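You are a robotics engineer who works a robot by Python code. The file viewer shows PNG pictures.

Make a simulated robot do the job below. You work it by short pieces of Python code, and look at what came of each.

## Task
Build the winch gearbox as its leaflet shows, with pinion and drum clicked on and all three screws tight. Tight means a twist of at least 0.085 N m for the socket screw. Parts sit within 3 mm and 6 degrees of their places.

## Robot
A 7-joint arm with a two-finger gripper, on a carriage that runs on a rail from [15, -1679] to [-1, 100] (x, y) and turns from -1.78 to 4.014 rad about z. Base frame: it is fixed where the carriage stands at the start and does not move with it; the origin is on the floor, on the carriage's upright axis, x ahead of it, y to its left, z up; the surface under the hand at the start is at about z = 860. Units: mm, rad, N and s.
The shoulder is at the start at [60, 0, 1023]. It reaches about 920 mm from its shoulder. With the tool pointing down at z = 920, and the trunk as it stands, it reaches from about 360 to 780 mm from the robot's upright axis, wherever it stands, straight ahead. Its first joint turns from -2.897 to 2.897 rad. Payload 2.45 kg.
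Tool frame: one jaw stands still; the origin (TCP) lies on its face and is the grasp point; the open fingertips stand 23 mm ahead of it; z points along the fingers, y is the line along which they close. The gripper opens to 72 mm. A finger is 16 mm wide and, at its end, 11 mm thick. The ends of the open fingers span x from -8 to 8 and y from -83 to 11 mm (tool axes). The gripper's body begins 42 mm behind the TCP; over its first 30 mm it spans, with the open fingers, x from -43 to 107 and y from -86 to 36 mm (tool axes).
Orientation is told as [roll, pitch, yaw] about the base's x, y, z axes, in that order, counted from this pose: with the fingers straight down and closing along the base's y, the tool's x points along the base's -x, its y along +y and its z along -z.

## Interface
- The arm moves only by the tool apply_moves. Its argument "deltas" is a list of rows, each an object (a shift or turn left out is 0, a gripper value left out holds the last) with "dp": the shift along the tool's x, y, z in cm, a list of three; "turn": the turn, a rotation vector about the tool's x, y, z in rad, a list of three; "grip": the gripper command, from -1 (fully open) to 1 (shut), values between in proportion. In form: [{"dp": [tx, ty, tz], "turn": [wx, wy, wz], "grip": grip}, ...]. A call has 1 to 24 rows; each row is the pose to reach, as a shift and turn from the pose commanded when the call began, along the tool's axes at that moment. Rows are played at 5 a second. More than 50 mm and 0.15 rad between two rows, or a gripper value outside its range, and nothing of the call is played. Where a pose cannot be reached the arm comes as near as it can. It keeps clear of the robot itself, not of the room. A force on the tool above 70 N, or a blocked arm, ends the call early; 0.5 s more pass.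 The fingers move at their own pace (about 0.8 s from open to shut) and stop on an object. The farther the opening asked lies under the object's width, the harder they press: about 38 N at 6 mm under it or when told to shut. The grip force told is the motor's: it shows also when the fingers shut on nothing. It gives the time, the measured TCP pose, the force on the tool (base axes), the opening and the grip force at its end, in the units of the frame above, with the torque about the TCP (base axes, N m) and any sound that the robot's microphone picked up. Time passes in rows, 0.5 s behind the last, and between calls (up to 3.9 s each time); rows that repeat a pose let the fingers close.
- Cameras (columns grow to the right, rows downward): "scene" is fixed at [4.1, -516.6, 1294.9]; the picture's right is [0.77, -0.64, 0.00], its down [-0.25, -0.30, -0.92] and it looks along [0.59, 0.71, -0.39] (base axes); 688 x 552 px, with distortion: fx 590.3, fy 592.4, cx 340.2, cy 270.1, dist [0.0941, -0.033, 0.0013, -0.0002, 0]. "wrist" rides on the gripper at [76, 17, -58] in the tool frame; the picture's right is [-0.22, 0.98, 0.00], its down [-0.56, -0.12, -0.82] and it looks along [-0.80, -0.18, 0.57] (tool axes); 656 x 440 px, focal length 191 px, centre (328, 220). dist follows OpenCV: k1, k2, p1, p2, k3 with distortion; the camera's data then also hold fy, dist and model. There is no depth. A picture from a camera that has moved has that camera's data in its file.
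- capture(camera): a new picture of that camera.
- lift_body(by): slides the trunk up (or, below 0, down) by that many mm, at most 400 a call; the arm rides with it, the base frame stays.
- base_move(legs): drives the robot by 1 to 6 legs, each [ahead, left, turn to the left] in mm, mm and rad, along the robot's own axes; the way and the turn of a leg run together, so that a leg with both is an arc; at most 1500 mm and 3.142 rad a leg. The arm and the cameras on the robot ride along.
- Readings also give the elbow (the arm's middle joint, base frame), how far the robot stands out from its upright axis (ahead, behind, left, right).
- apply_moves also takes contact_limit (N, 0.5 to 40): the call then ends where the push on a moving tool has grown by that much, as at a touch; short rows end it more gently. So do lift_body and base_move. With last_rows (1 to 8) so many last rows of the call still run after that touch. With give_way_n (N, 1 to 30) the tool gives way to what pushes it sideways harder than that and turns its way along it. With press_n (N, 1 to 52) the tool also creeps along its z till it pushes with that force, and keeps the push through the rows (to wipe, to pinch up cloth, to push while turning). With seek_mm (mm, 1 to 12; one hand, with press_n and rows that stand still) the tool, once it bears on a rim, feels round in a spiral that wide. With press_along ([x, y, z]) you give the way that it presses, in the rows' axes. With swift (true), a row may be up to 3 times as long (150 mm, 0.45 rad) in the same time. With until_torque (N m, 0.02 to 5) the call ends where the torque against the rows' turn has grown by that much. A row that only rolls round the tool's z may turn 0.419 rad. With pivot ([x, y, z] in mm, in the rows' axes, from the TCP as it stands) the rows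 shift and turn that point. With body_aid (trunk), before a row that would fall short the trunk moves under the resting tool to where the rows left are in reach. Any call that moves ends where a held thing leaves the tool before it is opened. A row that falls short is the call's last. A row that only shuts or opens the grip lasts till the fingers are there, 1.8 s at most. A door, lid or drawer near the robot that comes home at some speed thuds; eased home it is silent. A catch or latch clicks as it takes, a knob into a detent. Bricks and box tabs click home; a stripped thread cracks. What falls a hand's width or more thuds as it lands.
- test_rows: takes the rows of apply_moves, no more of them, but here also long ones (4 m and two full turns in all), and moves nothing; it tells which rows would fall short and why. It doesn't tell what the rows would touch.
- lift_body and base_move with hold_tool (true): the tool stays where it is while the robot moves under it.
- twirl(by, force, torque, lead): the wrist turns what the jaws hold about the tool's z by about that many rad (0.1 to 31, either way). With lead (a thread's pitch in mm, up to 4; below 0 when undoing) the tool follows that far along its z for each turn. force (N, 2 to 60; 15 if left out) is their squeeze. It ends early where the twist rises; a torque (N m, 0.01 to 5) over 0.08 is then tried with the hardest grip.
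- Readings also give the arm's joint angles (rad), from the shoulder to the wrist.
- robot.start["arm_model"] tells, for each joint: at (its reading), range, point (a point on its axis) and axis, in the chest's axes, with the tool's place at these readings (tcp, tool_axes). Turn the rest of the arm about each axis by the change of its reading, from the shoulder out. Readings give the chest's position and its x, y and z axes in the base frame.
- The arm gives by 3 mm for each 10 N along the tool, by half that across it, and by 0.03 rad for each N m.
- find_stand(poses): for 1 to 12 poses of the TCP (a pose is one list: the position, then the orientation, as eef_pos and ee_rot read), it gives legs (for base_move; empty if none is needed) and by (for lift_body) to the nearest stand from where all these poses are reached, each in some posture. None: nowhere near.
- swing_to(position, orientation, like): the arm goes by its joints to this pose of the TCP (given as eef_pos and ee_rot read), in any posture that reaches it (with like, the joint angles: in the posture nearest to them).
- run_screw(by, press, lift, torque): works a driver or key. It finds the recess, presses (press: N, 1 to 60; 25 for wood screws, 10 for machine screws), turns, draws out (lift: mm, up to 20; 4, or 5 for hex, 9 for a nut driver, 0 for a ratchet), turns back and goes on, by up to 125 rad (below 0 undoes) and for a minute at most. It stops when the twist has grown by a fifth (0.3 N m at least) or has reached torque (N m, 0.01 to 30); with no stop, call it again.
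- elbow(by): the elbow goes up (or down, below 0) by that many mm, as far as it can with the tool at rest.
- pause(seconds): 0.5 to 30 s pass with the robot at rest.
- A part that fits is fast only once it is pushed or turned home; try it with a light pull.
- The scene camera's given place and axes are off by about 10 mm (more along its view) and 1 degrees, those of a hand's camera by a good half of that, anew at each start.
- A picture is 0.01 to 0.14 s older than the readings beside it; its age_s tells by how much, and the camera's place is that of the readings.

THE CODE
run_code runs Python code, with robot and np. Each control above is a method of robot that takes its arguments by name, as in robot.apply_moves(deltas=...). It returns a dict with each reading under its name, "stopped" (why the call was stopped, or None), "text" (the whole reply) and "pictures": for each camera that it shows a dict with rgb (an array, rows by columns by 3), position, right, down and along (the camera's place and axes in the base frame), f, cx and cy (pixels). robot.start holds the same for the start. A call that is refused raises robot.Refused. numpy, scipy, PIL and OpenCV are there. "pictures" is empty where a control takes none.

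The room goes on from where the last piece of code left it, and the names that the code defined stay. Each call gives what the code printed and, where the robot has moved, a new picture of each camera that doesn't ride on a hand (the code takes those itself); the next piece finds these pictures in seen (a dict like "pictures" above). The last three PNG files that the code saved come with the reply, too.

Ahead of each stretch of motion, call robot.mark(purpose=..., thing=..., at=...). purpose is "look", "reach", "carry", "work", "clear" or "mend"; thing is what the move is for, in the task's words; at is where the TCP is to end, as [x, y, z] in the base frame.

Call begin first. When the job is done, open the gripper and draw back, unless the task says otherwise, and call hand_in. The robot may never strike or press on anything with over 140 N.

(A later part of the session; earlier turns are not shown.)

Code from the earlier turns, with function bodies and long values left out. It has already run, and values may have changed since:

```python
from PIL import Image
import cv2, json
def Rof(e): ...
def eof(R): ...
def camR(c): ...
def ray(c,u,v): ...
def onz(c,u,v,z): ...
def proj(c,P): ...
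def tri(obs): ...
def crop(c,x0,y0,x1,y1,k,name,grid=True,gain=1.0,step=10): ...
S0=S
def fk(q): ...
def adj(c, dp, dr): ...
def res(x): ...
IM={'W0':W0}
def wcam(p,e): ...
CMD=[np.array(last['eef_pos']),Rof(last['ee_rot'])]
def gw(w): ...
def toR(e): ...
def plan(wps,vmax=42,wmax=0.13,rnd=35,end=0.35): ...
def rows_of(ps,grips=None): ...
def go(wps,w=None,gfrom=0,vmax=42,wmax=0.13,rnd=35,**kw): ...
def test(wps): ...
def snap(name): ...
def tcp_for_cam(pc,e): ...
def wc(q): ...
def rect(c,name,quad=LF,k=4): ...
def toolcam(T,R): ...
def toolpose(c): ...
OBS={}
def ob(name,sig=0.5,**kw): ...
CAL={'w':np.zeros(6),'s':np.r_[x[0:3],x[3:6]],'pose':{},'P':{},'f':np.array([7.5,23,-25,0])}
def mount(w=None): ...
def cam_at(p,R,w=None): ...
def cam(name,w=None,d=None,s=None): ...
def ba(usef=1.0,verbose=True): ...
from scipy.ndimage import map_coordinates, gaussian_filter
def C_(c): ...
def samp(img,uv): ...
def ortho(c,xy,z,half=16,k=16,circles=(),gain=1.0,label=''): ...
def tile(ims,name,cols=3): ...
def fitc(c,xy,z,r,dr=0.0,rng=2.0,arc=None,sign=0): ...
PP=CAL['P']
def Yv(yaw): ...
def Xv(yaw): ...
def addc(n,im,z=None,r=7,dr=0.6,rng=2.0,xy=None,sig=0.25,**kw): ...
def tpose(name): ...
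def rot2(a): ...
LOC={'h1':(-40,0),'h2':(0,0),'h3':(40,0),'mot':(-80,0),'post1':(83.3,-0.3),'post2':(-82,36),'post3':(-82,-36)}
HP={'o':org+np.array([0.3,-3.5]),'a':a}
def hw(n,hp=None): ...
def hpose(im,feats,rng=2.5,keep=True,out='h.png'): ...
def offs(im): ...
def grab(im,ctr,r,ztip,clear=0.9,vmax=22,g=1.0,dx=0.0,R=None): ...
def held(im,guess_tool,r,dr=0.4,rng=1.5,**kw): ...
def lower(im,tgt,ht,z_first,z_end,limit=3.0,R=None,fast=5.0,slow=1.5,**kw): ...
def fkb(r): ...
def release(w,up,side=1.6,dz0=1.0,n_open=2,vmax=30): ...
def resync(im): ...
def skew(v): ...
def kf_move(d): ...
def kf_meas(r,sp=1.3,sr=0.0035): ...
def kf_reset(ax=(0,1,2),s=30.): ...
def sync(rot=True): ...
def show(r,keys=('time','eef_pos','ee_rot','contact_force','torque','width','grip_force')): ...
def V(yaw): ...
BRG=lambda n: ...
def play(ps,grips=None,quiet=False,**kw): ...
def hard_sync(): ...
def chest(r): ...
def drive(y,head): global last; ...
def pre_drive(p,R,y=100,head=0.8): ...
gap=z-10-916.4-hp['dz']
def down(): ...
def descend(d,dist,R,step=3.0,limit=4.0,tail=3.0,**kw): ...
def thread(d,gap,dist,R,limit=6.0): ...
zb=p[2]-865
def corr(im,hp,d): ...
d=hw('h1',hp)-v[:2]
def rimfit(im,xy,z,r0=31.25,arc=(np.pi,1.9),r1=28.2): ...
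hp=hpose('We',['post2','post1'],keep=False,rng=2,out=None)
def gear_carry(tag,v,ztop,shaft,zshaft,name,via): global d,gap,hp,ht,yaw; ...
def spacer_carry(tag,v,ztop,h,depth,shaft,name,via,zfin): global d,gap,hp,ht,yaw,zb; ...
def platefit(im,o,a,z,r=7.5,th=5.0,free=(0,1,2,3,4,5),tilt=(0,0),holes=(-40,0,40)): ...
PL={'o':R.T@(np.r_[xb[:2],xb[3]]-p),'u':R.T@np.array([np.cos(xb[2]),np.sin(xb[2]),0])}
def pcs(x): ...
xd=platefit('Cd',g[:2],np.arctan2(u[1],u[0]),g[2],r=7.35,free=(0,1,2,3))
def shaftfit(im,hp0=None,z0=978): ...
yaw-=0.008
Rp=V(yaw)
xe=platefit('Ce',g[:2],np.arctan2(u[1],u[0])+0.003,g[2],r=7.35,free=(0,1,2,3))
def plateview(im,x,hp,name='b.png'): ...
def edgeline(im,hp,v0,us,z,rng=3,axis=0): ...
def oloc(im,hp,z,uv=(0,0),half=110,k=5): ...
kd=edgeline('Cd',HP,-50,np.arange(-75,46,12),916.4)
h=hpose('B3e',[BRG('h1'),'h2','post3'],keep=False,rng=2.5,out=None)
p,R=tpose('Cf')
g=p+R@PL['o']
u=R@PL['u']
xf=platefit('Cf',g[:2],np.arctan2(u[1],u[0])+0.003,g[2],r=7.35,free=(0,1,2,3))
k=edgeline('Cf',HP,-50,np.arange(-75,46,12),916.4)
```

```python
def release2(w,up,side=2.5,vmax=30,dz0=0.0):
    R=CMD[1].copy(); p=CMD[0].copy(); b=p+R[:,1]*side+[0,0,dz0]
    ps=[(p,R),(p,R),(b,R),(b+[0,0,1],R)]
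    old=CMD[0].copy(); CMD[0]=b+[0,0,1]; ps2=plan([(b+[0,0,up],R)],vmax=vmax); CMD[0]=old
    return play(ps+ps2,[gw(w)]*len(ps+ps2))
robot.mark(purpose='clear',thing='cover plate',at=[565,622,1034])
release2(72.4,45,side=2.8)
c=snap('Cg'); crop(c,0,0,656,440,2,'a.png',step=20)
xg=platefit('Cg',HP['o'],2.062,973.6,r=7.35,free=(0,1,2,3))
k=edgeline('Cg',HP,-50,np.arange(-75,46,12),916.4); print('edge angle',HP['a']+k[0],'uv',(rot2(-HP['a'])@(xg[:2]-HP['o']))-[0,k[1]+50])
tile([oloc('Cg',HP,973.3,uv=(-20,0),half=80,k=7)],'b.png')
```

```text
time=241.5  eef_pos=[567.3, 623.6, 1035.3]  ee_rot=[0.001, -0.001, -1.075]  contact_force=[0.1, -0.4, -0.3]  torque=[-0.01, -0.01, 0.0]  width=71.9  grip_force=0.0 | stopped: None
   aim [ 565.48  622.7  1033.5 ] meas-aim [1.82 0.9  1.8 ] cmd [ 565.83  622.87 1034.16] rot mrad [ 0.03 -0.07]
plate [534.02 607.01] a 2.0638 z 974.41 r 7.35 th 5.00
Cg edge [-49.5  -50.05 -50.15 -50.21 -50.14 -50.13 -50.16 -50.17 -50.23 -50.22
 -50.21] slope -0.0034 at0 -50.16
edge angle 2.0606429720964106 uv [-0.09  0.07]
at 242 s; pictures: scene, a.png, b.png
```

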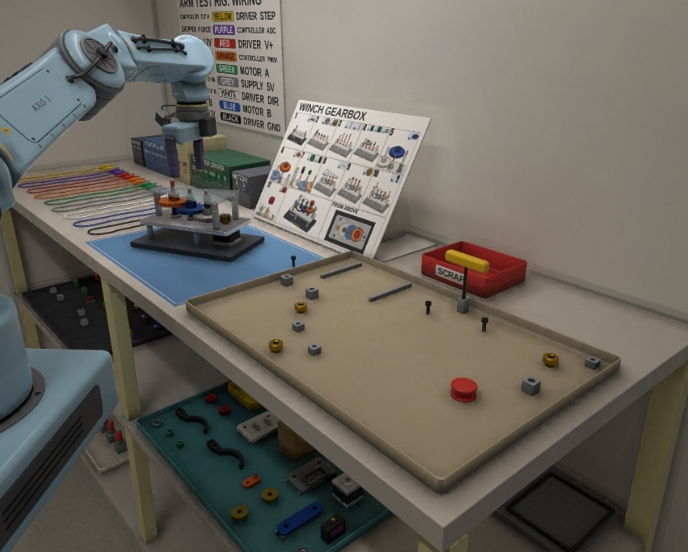

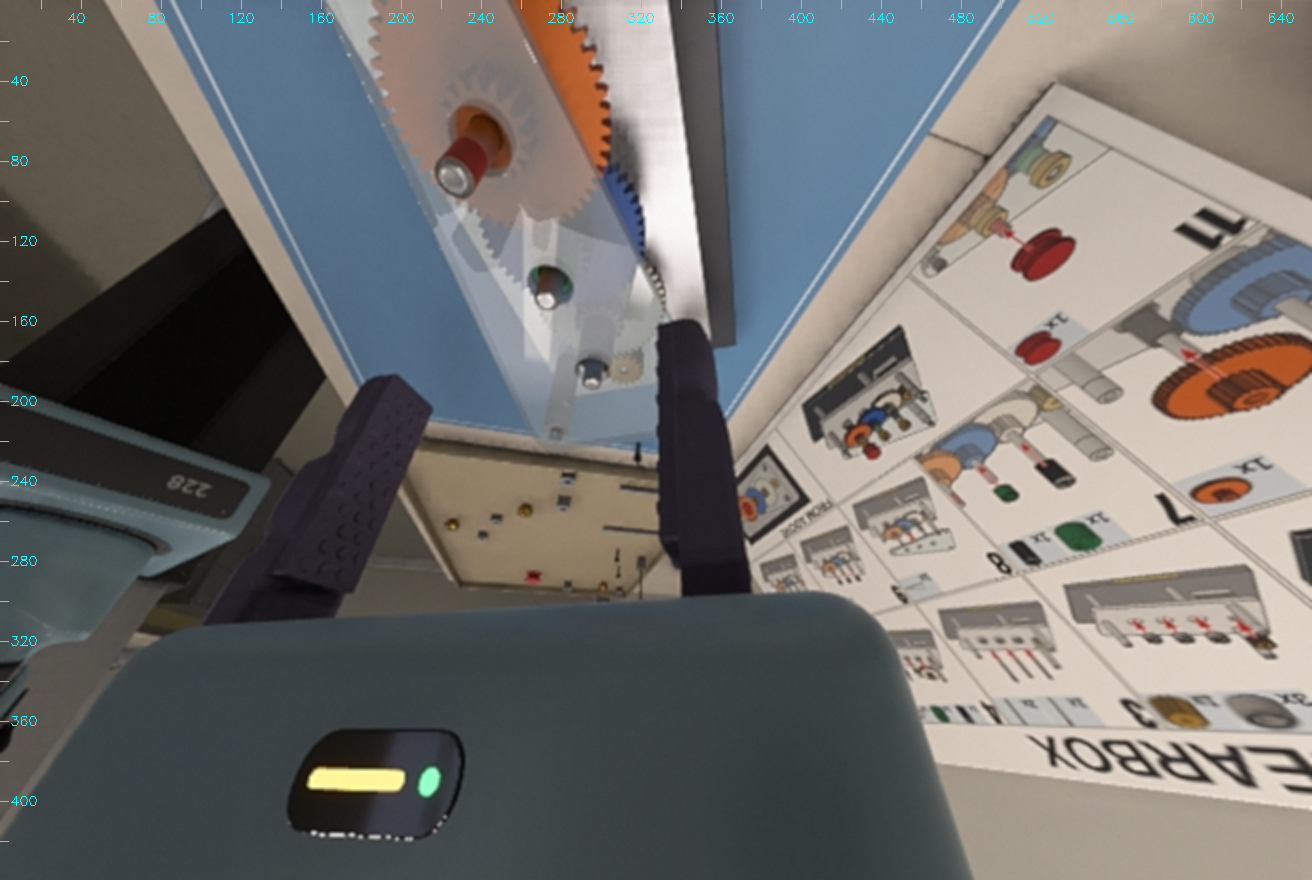

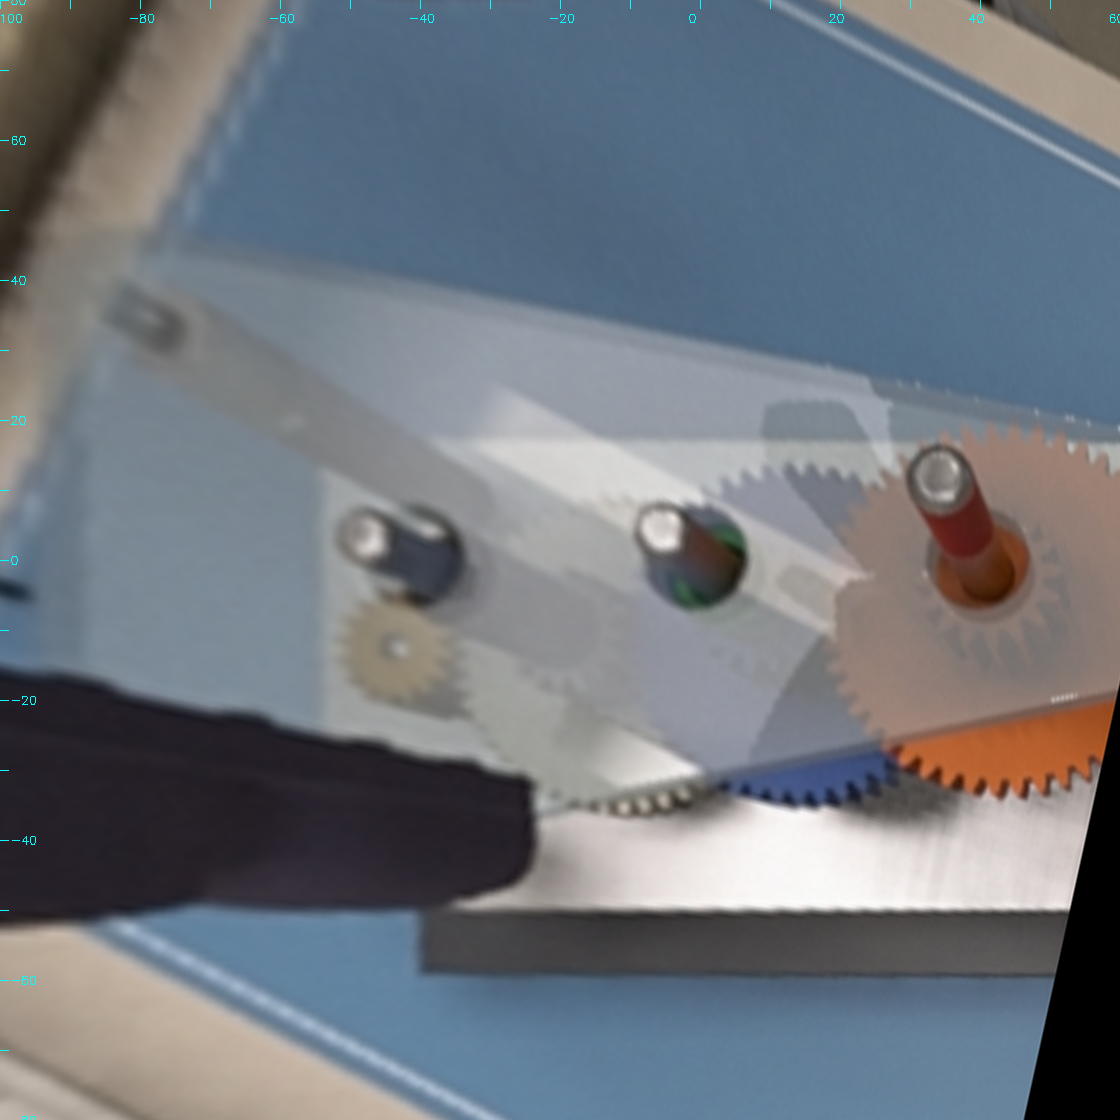

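```python
ims=[]
for n,im,uv in (('bu','BLa',(186,137.5)),('bu','K1a',(547,145)),('bu','S2a',(264,8)),('bu2','G1a',(505,97.5)),('bu2','G2a',(525.5,183))):
    q=onz(cam(im),*uv,878); v=fitc(im,q,878,10.5,dr=1.2,rng=2.0,arc=(0,2.0)); print(n,im,v); ims.append(ortho(im,v,878,20,10,[v,(*v[:2],4.2),(*v,871),(*v[:2],7,865)],gain=1.5,label=n+im))
    if im!='S2a': OBS[(n,im)]=(*proj(cam(im),np.r_[v[:2],878])[0],0.5)
ims.append(crop(S0,262,330,292,360,13,None,gain=1.4)); tile(ims,'a.png')
ob('bu2',S=(275,341)); ob('bu3',0.7,S=(550.5,355.7),W0=(329.3,158.7),ORa=(206,243.5))
ba(verbose=False); print(mount()[0])
for n in ('bu','bu2','bu3','post2','b1'): print(n,PP[n],CAL['sd'][n])
```

```text
bu BLa [507.6  192.29   9.8 ]
bu K1a [509.02 193.16   9.83]
bu S2a [509.13 193.24   9.75]
bu2 G1a [408.37 115.56   9.66]
bu2 G2a [408.2  116.46  10.12]
[ 65.87  13.39 -53.85]
bu [508.63 192.93 878.37] [0.44 0.51 0.64]
bu2 [408.43 115.97 878.07] [1.01 1.49 1.37]
bu3 [ 670.07 -150.73  877.65] [1.31 0.77 1.06]
post2 [581.24 562.35 968.04] [0.44 0.4  0.6 ]
b1 [547.82 369.08 870.71] [0.35 0.54 0.6 ]
at 242 s; pictures: a.png
```

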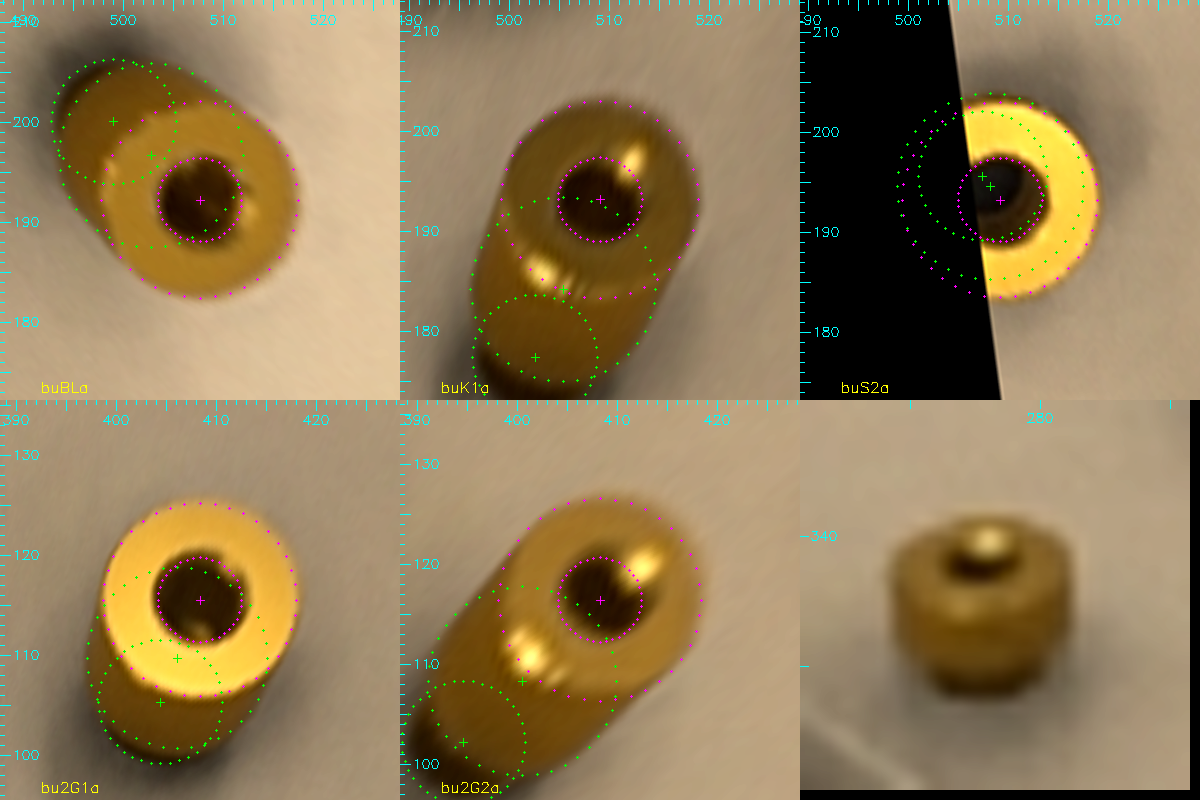

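```python
def bush_reach(tag,b,yw,via):
    global yaw,v
    yaw=yw; T=b+Yv(yaw)*12; T[2]=926
    robot.mark(purpose='reach',thing='bush',at=[T[0],T[1],896])
    go(via+[([T[0],T[1]+6,972],V(yaw)),(T,V(yaw))],w=29,gfrom=0.15,vmax=47,wmax=0.14)
    c=snap(tag+'a'); crop(c,0,0,656,440,2,'a.png',step=20)
    v=fitc(tag+'a',b,878.2,9.8,dr=0.3,rng=3.5,arc=(0,2.0)); print(v,offs(tag+'a'))
    tile([ortho(tag+'a',v,878.2,18,12,[v,(*v[:2],4.2),(*v,870.7)],gain=1.4)],'b.png')
bush_reach('U1',PP['bu'].copy(),0.35,[([552,500,1034],V(-0.65))])
```

```text
time=244.6  eef_pos=[503.4, 205.2, 925.1]  ee_rot=[-0.001, -0.001, 0.352]  contact_force=[-0.3, 0.5, -0.5]  torque=[0.0, 0.01, 0.01]  width=29.5  grip_force=0.1 | stopped: None
   aim [504.51 204.2  926.  ] meas-aim [-1.11  1.   -0.9 ] cmd [504.32 204.38 925.74] rot mrad [ 0.02 -0.05]
[508.12 192.42   9.97] [-0.98  0.83 -0.5 ]
at 245 s; pictures: scene, a.png, b.png
```

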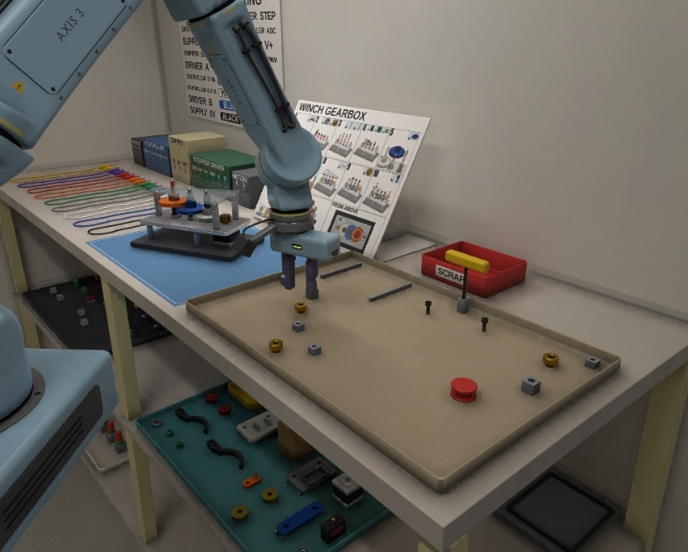

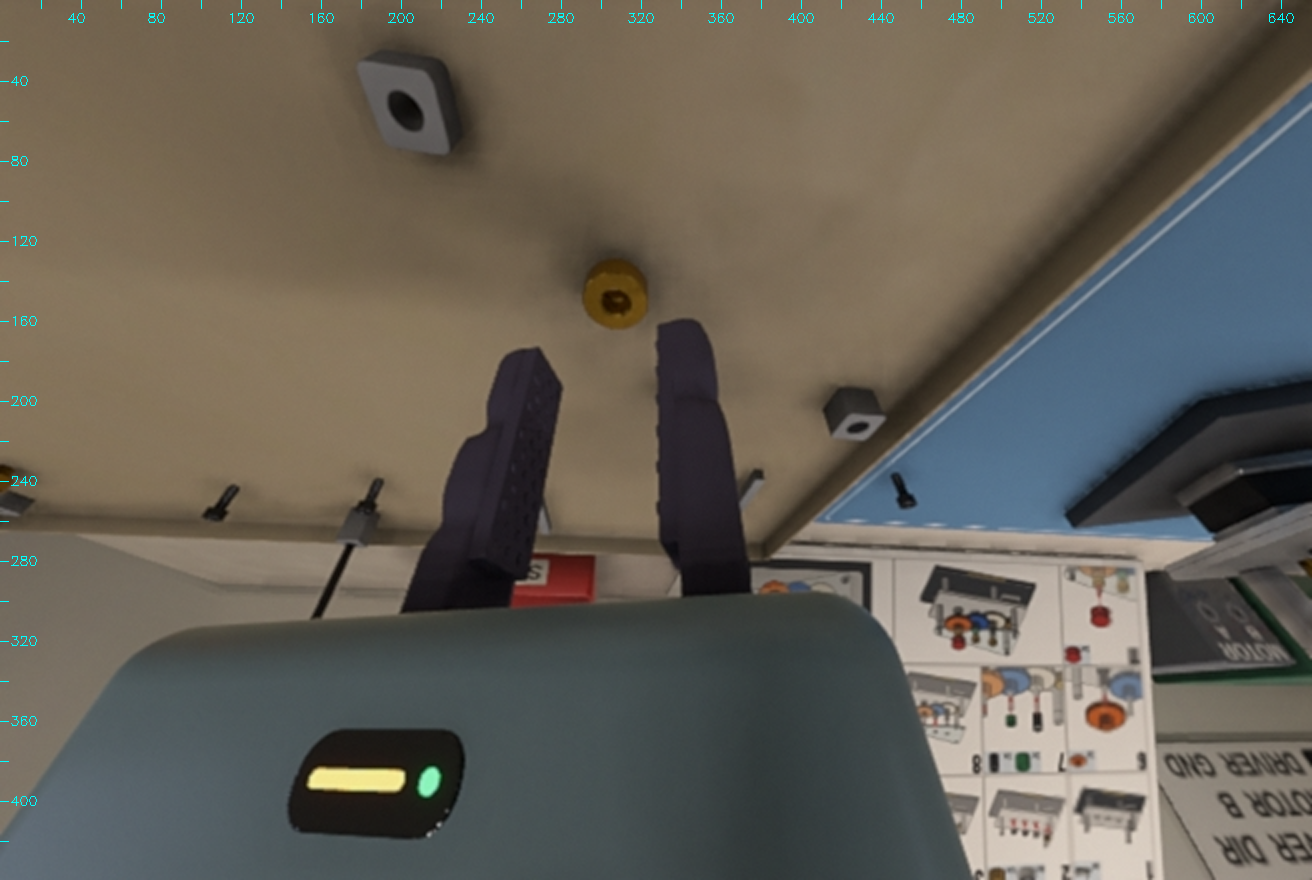

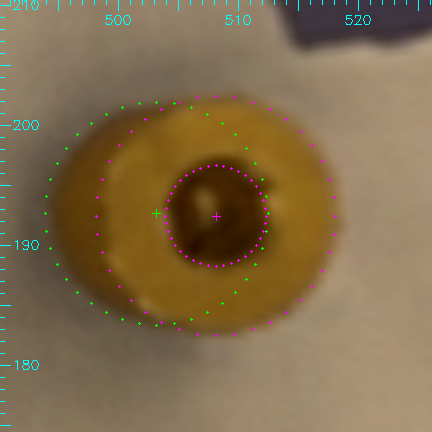

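```python
import inspect
Image.fromarray(IM['U1a']['rgb']).resize((1312,880),Image.BICUBIC).save('a.png')
tile([ortho('U1a',v,878.2,20,14,[(v[0],v[1],10),(v[0],v[1],4.2)])],'b.png')
print(v,yaw,CMD[0],tpose('U1a')[0])
```

```text
[508.12 192.42   9.97] 0.35 [504.32 204.38 925.74] [503.34 205.21 925.24]
at 245 s; pictures: a.png, b.png
```

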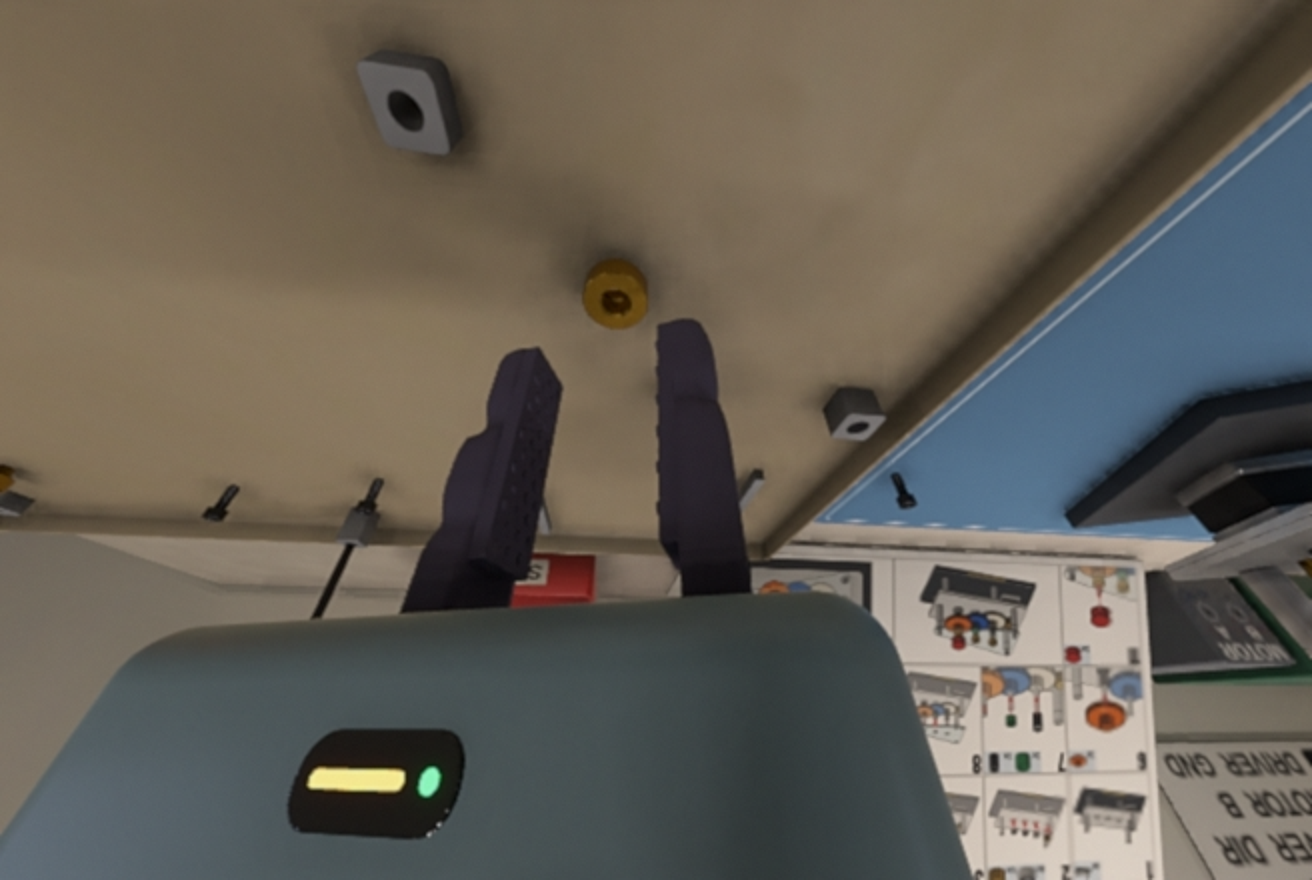

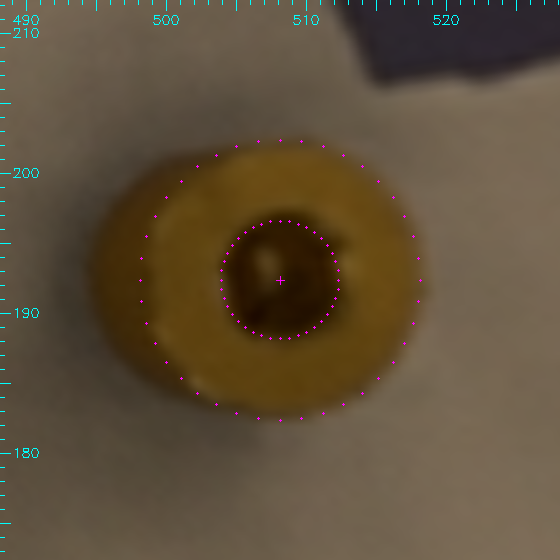

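```python
grab('U1a',v,10,872.6,clear=1.2,R=V(yaw))
snap('U1b'); p,R=tpose('U1b'); ztop=878.2
ht,vv,z=held('U1b',(0,-9.6,p[2]-ztop),4.3,dr=0.3,rng=2,sign=1)
print(p,offs('U1b'))
crop(IM['U1b'],228,80,428,260,5,'a.png',gain=1.3)
tile([ortho('U1b',vv,z,18,14,[vv,(*vv[:2],10),(*vv[:2],10,z-7.5)],gain=1.5)],'b.png')
```

```text
time=246.7  eef_pos=[505.1, 202.5, 896.4]  ee_rot=[-0.002, 0.001, 0.348]  contact_force=[0.2, 0.1, -0.3]  torque=[-0.02, 0.0, 0.0]  width=18.7  grip_force=37.8 | stopped: None
   > mean force: [-0.11, 0.52, -0.17]
   aim [505.6  201.21 896.1 ] meas-aim [-0.5   1.29  0.3 ] cmd [505.5  201.41 896.18] rot mrad [-0.05  0.03]
held U1b tool [-1.17 -8.82 17.53] r 4.37
[504.96 202.05 895.73] [-0.54  0.64 -0.45]
at 247 s; pictures: scene, a.png, b.png
```

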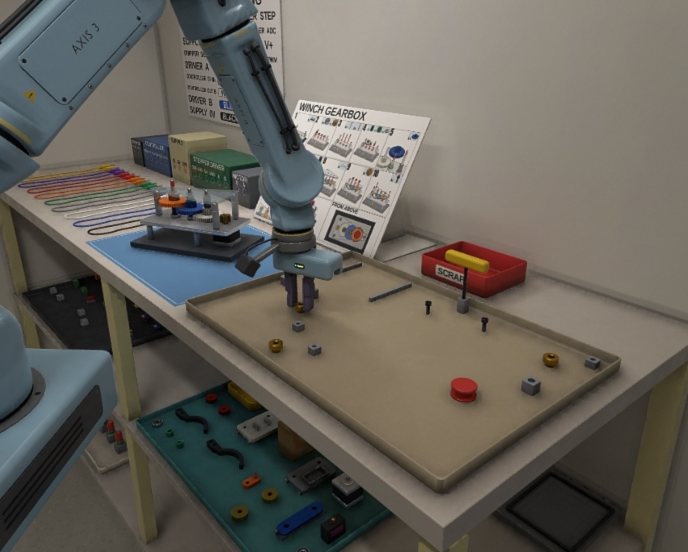

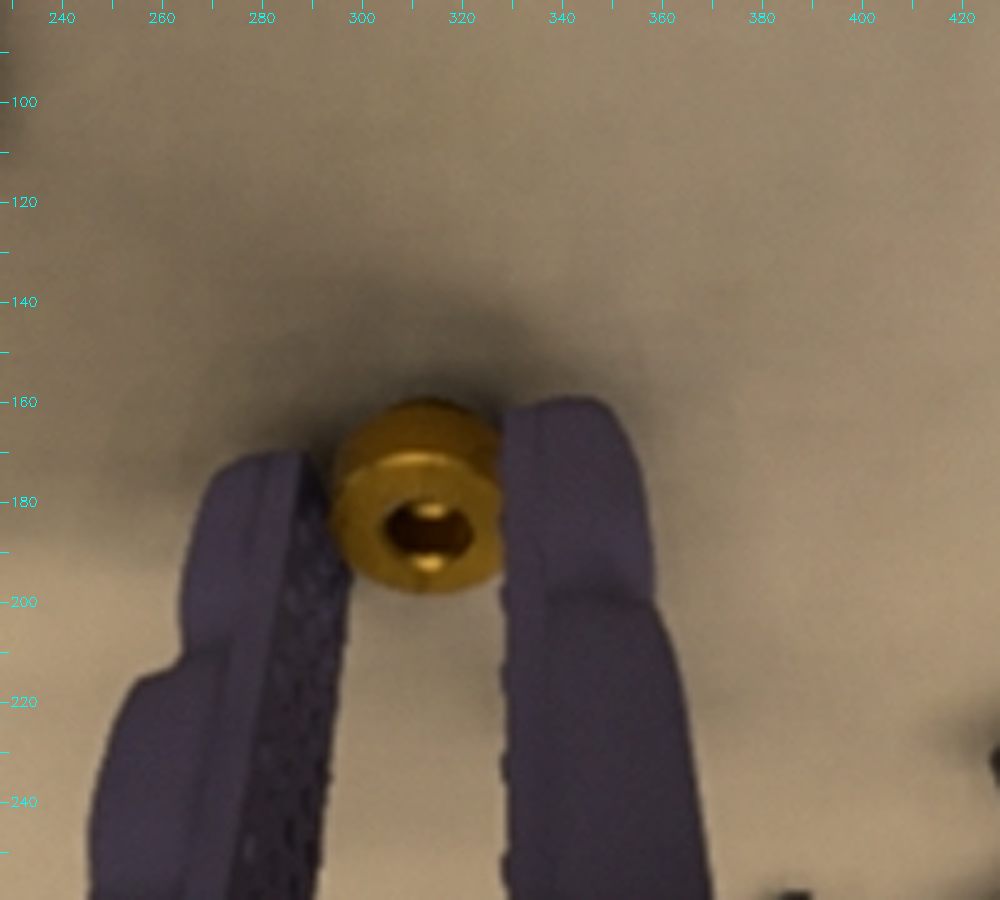

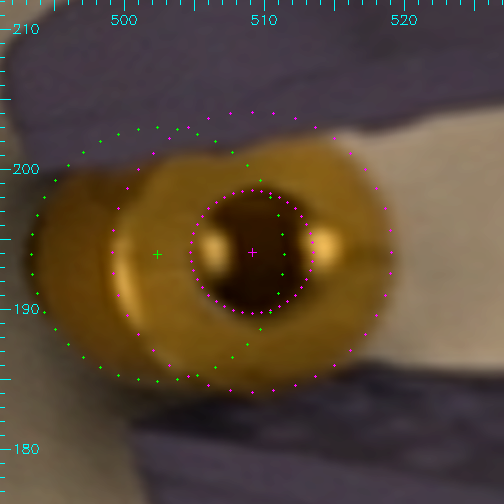

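```python
def bush_carry(tag,shaft,zs,via):
    global yaw,ht,hp,d,gap,zb
    zb=ht[2]+13.6
    yaw=0.494; t=np.r_[hw(shaft),0]-V(yaw)@np.r_[ht[:2],0]; t[2]=zs+zb+5
    robot.mark(purpose='carry',thing='bush',at=[t[0],t[1],981+ht[2]])
    p=CMD[0].copy(); zt=max(t[2]+14,1036); R0=CMD[1].copy()
    go([(p+[0,5,55],R0),([via[0],via[1],zt],V(0.47)),([t[0],t[1],zt],V(yaw)),(t,V(yaw))],vmax=46,rnd=22)
    c=snap(tag+'c'); crop(c,0,0,656,440,2,'a.png',step=20)
def bush_meas(im,shaft,zs):
    global hp,d,gap
    p,R=tpose(im); g=p+R@ht; z=g[2]
    v1=fitc(im,g,z,4.3,dr=0.3,rng=1.2,sign=1); v2=fitc(im,g,z,10,rng=1.5,arc=(0,0.9)); v3=fitc(im,g,z-7.5,10,rng=1.5,arc=(np.pi,1.1))
    for q,zz in((v1,z),(v2,z),(v3,z-7.5)): print('tool',R.T@(np.r_[q[:2],zz]-p),q)
    hp=shaftfit(im); x=platefit(im,hp['o'],hp['a'],973.5,r=7.35,free=(0,1,2,3))
    d=hw(shaft,hp)-v1[:2]; gap=z-13.6-zs; print('d',d,'gap',gap,'offs',offs(im))
    tile([ortho(im,v1,z,24,14,[v1,(*v1[:2],10),(*v1[:2],10,z-7.5),(*v1[:2],7,z-13.6),(*hw(shaft,hp),4,zs)],gain=1.5),
          ortho(im,hw(shaft,hp),973.5,24,14,[(*hw(shaft,hp),7.35),(*hw(shaft,hp),4)],gain=1.3)],'b.png')
bush_carry('U1','h3',995.5,(512,470))
bush_meas('U1c','h3',995.5)
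```

```text
time=250.0  eef_pos=[510.5, 648.9, 1032.9]  ee_rot=[0.0, 0.0, 0.492]  contact_force=[0.2, -0.9, -0.1]  torque=[-0.05, 0.0, 0.0]  width=18.7  grip_force=38.2 | stopped: None
   aim [ 509.75  649.49 1031.63] meas-aim [ 0.75 -0.59  1.27] cmd [ 509.87  649.41 1031.88] rot mrad [ 0.06 -0.01]
tool [-1.42 -9.17 17.53] [515.06 640.82   4.38]
tool [-0.93 -9.17 17.53] [514.64 640.59  10.  ]
tool [-1.15 -8.62 25.03] [514.56 641.18  10.  ]
shafts [534.31 606.94] a 2.0674
plate [534.18 607.15] a 2.0670 z 974.08 r 7.35 th 5.00
d [0.19 1.29] gap 5.8780694719717985 offs [-0.41 -1.18  0.62]
at 250 s; pictures: scene, a.png, b.png
```

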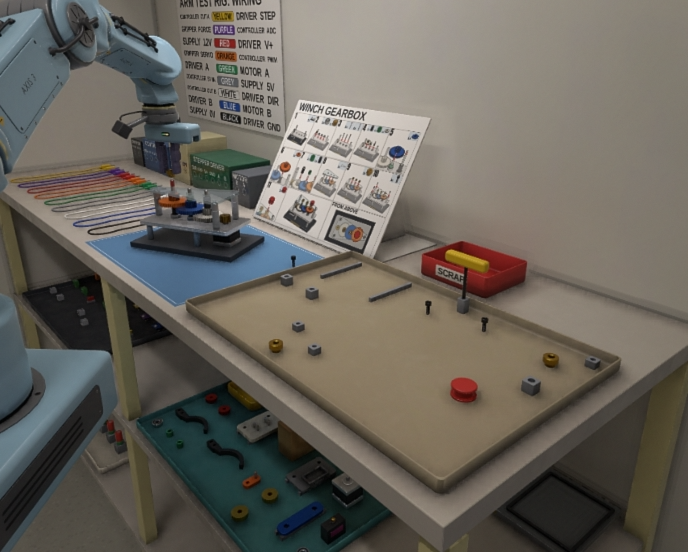

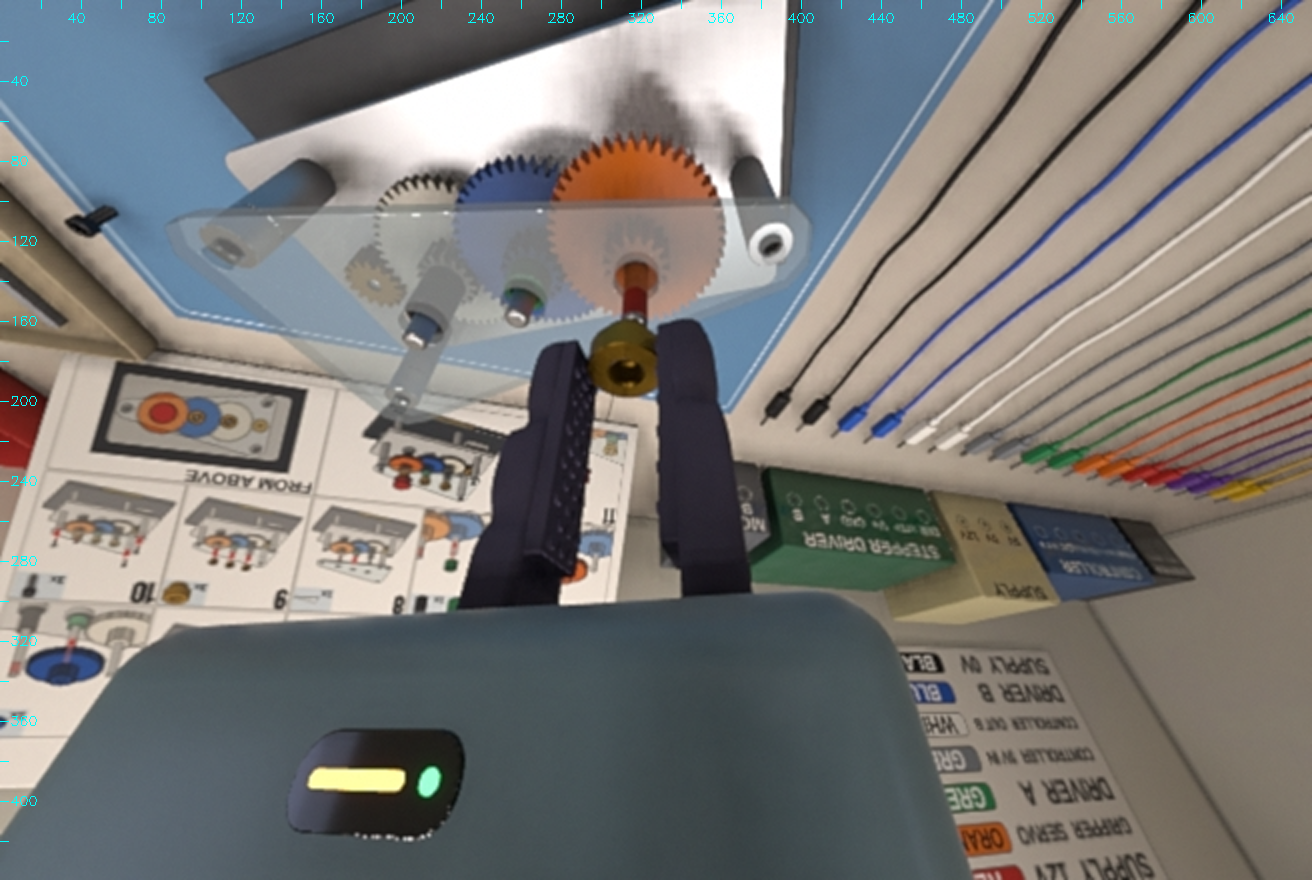

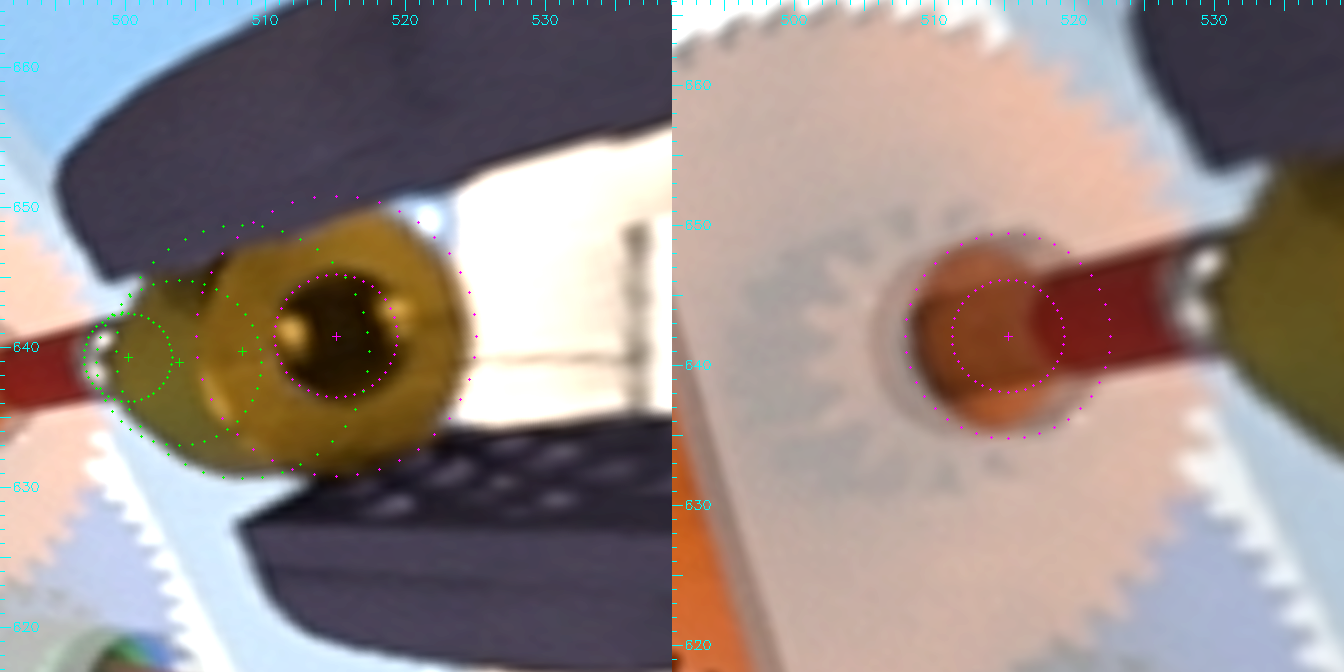

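```python
hp={'o':np.array([534.2,607.1]),'a':2.067}
c=corr('U1c',hp,(0.35,1.35))
thread(c,5.3,34.6,V(yaw),limit=6)
snap('U1d'); p,R=tpose('U1d'); print('bush top',(p+R@ht)[2])
crop(IM['U1d'],228,80,428,260,5,'a.png',gain=1.2)
```

```text
true off [-0.71 -1.23] corr [-0.14  0.49]
time=252.4  eef_pos=[510.0, 650.4, 999.8]  ee_rot=[-0.002, -0.001, 0.492]  contact_force=[0.3, -0.5, 4.0]  torque=[-0.07, -0.01, -0.01]  width=18.7  grip_force=38.0 | stopped: None
   aim [509.73 649.9  997.28] meas-aim [0.27 0.5  2.52] cmd [509.74 649.91 997.36] rot mrad [-0.01 -0.02]
bush top 982.0946362926795
at 252 s; pictures: scene, a.png
```

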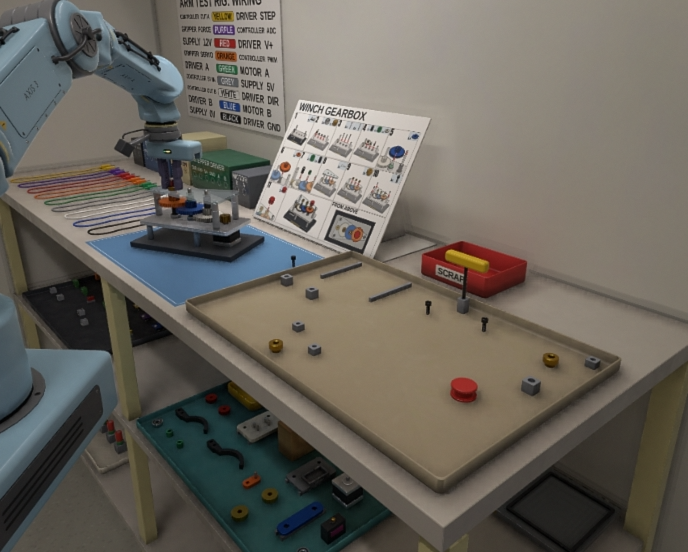

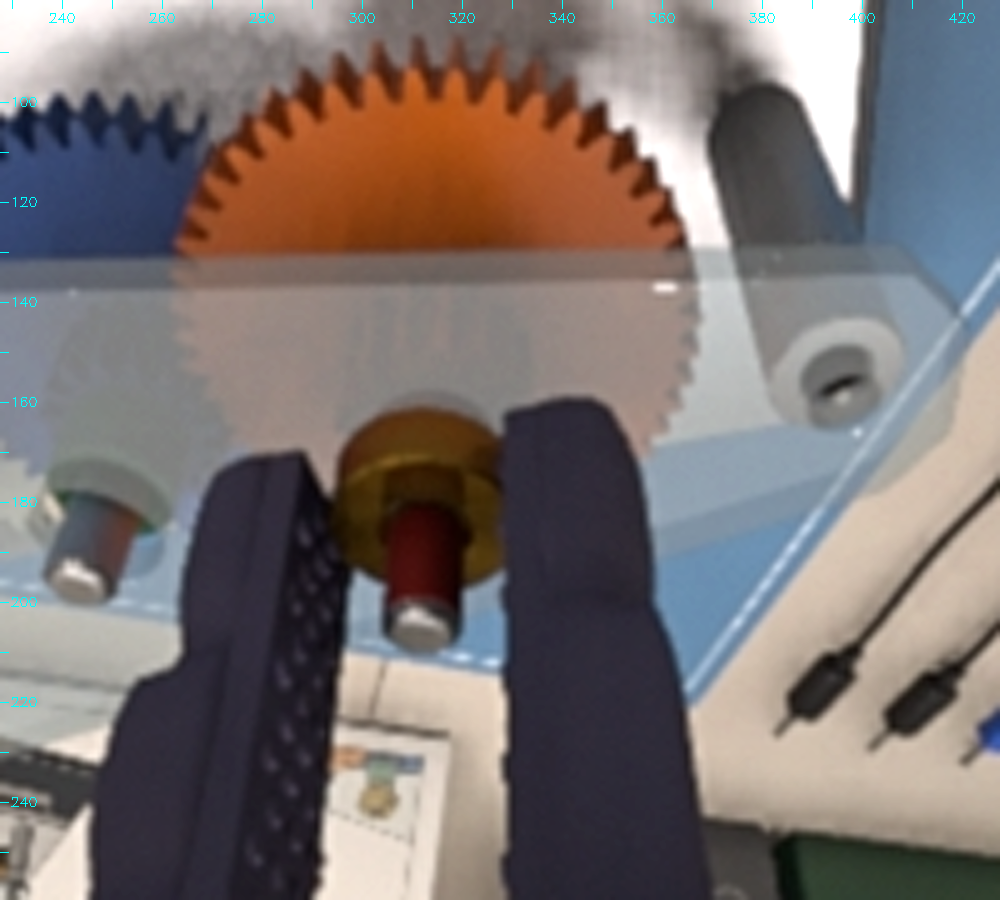

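```python
im='U1d'; p,R=tpose(im); g=p+R@ht
x=platefit(im,HP['o'],HP['a'],973.5,r=7.35,free=(0,1,2,3),holes=(-40,0))
hp=shaftfit(im)
v3=fitc(im,g,g[2]-7.5,10,rng=1.5,arc=(np.pi,1.1)); print(v3,hw('h3',hp),g)
tile([ortho(im,v3,g[2]-7.5,24,14,[v3,(*v3[:2],7.35,968.5)],gain=1.3), oloc(im,HP,973.5,half=110,k=3)],'b.png')
crop(IM[im],0,0,656,440,2,'a.png',step=20)
```

```text
plate [533.48 607.75] a 2.0672 z 974.53 r 7.35 th 5.00
shafts [534.9  607.61] a 2.0656
[515.67 642.68  10.  ] [515.9  642.81] [514.7  643.06 982.09]
at 252 s; pictures: b.png, a.png
```

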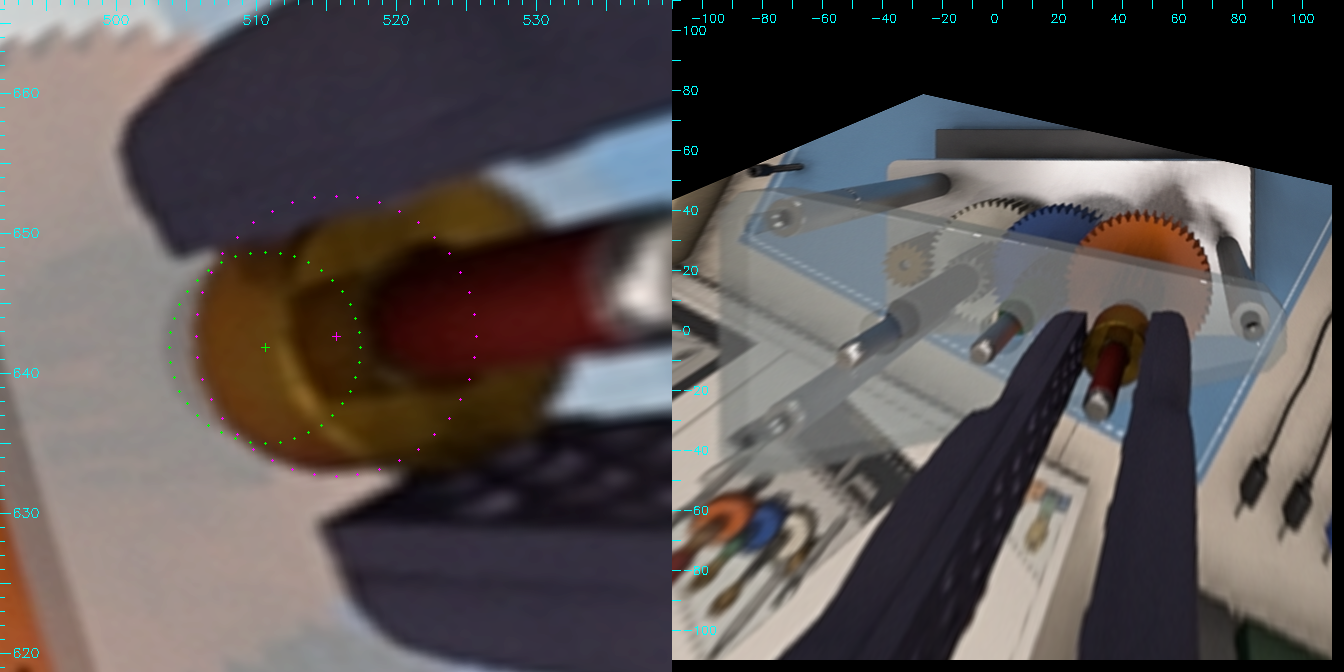

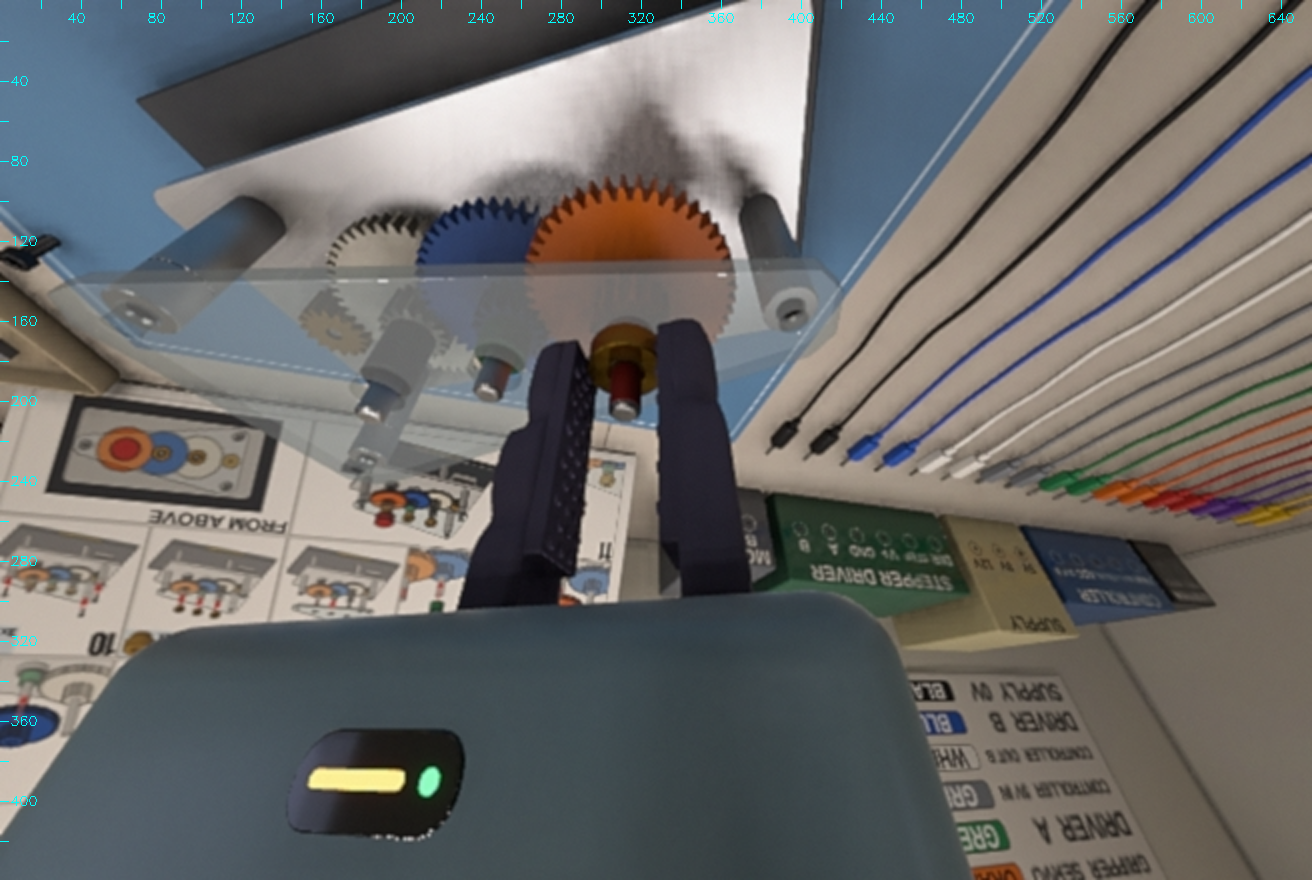

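```python
robot.mark(purpose='clear',thing='bush',at=[CMD[0][0],CMD[0][1],1033])
release(27,32,side=1.6,dz0=1.5)
snap('U1e')
p=CMD[0].copy()
bush_reach('U2',np.array([408.4,116.0,0]),0.25,[([495,540,1040],V(0.47)),([440,280,1020],V(0.33))])
crop(IM['U1e'],178,60,478,260,4,'c.png')
```

```text
time=253.8  eef_pos=[509.9, 651.8, 1031.2]  ee_rot=[-0.002, -0.003, 0.491]  contact_force=[-0.1, -0.7, -0.2]  torque=[-0.01, 0.0, 0.02]  width=27.0  grip_force=0.0 | stopped: None
   aim [ 508.98  651.32 1030.86] meas-aim [0.92 0.48 0.34] cmd [ 509.12  651.39 1030.91] rot mrad [-0.07 -0.12]
time=257.0  eef_pos=[404.3, 126.4, 926.9]  ee_rot=[0.004, -0.001, 0.249]  contact_force=[0.0, -0.3, -0.1]  torque=[0.03, 0.02, 0.01]  width=28.9  grip_force=0.1 | stopped: None
   aim [405.43 127.63 926.  ] meas-aim [-1.13 -1.23  0.9 ] cmd [405.26 127.47 926.13] rot mrad [0.05 0.02]
[408.38 114.99   9.99] [-0.53 -0.56  0.52]
at 257 s; pictures: scene, a.png, b.png, c.png
```

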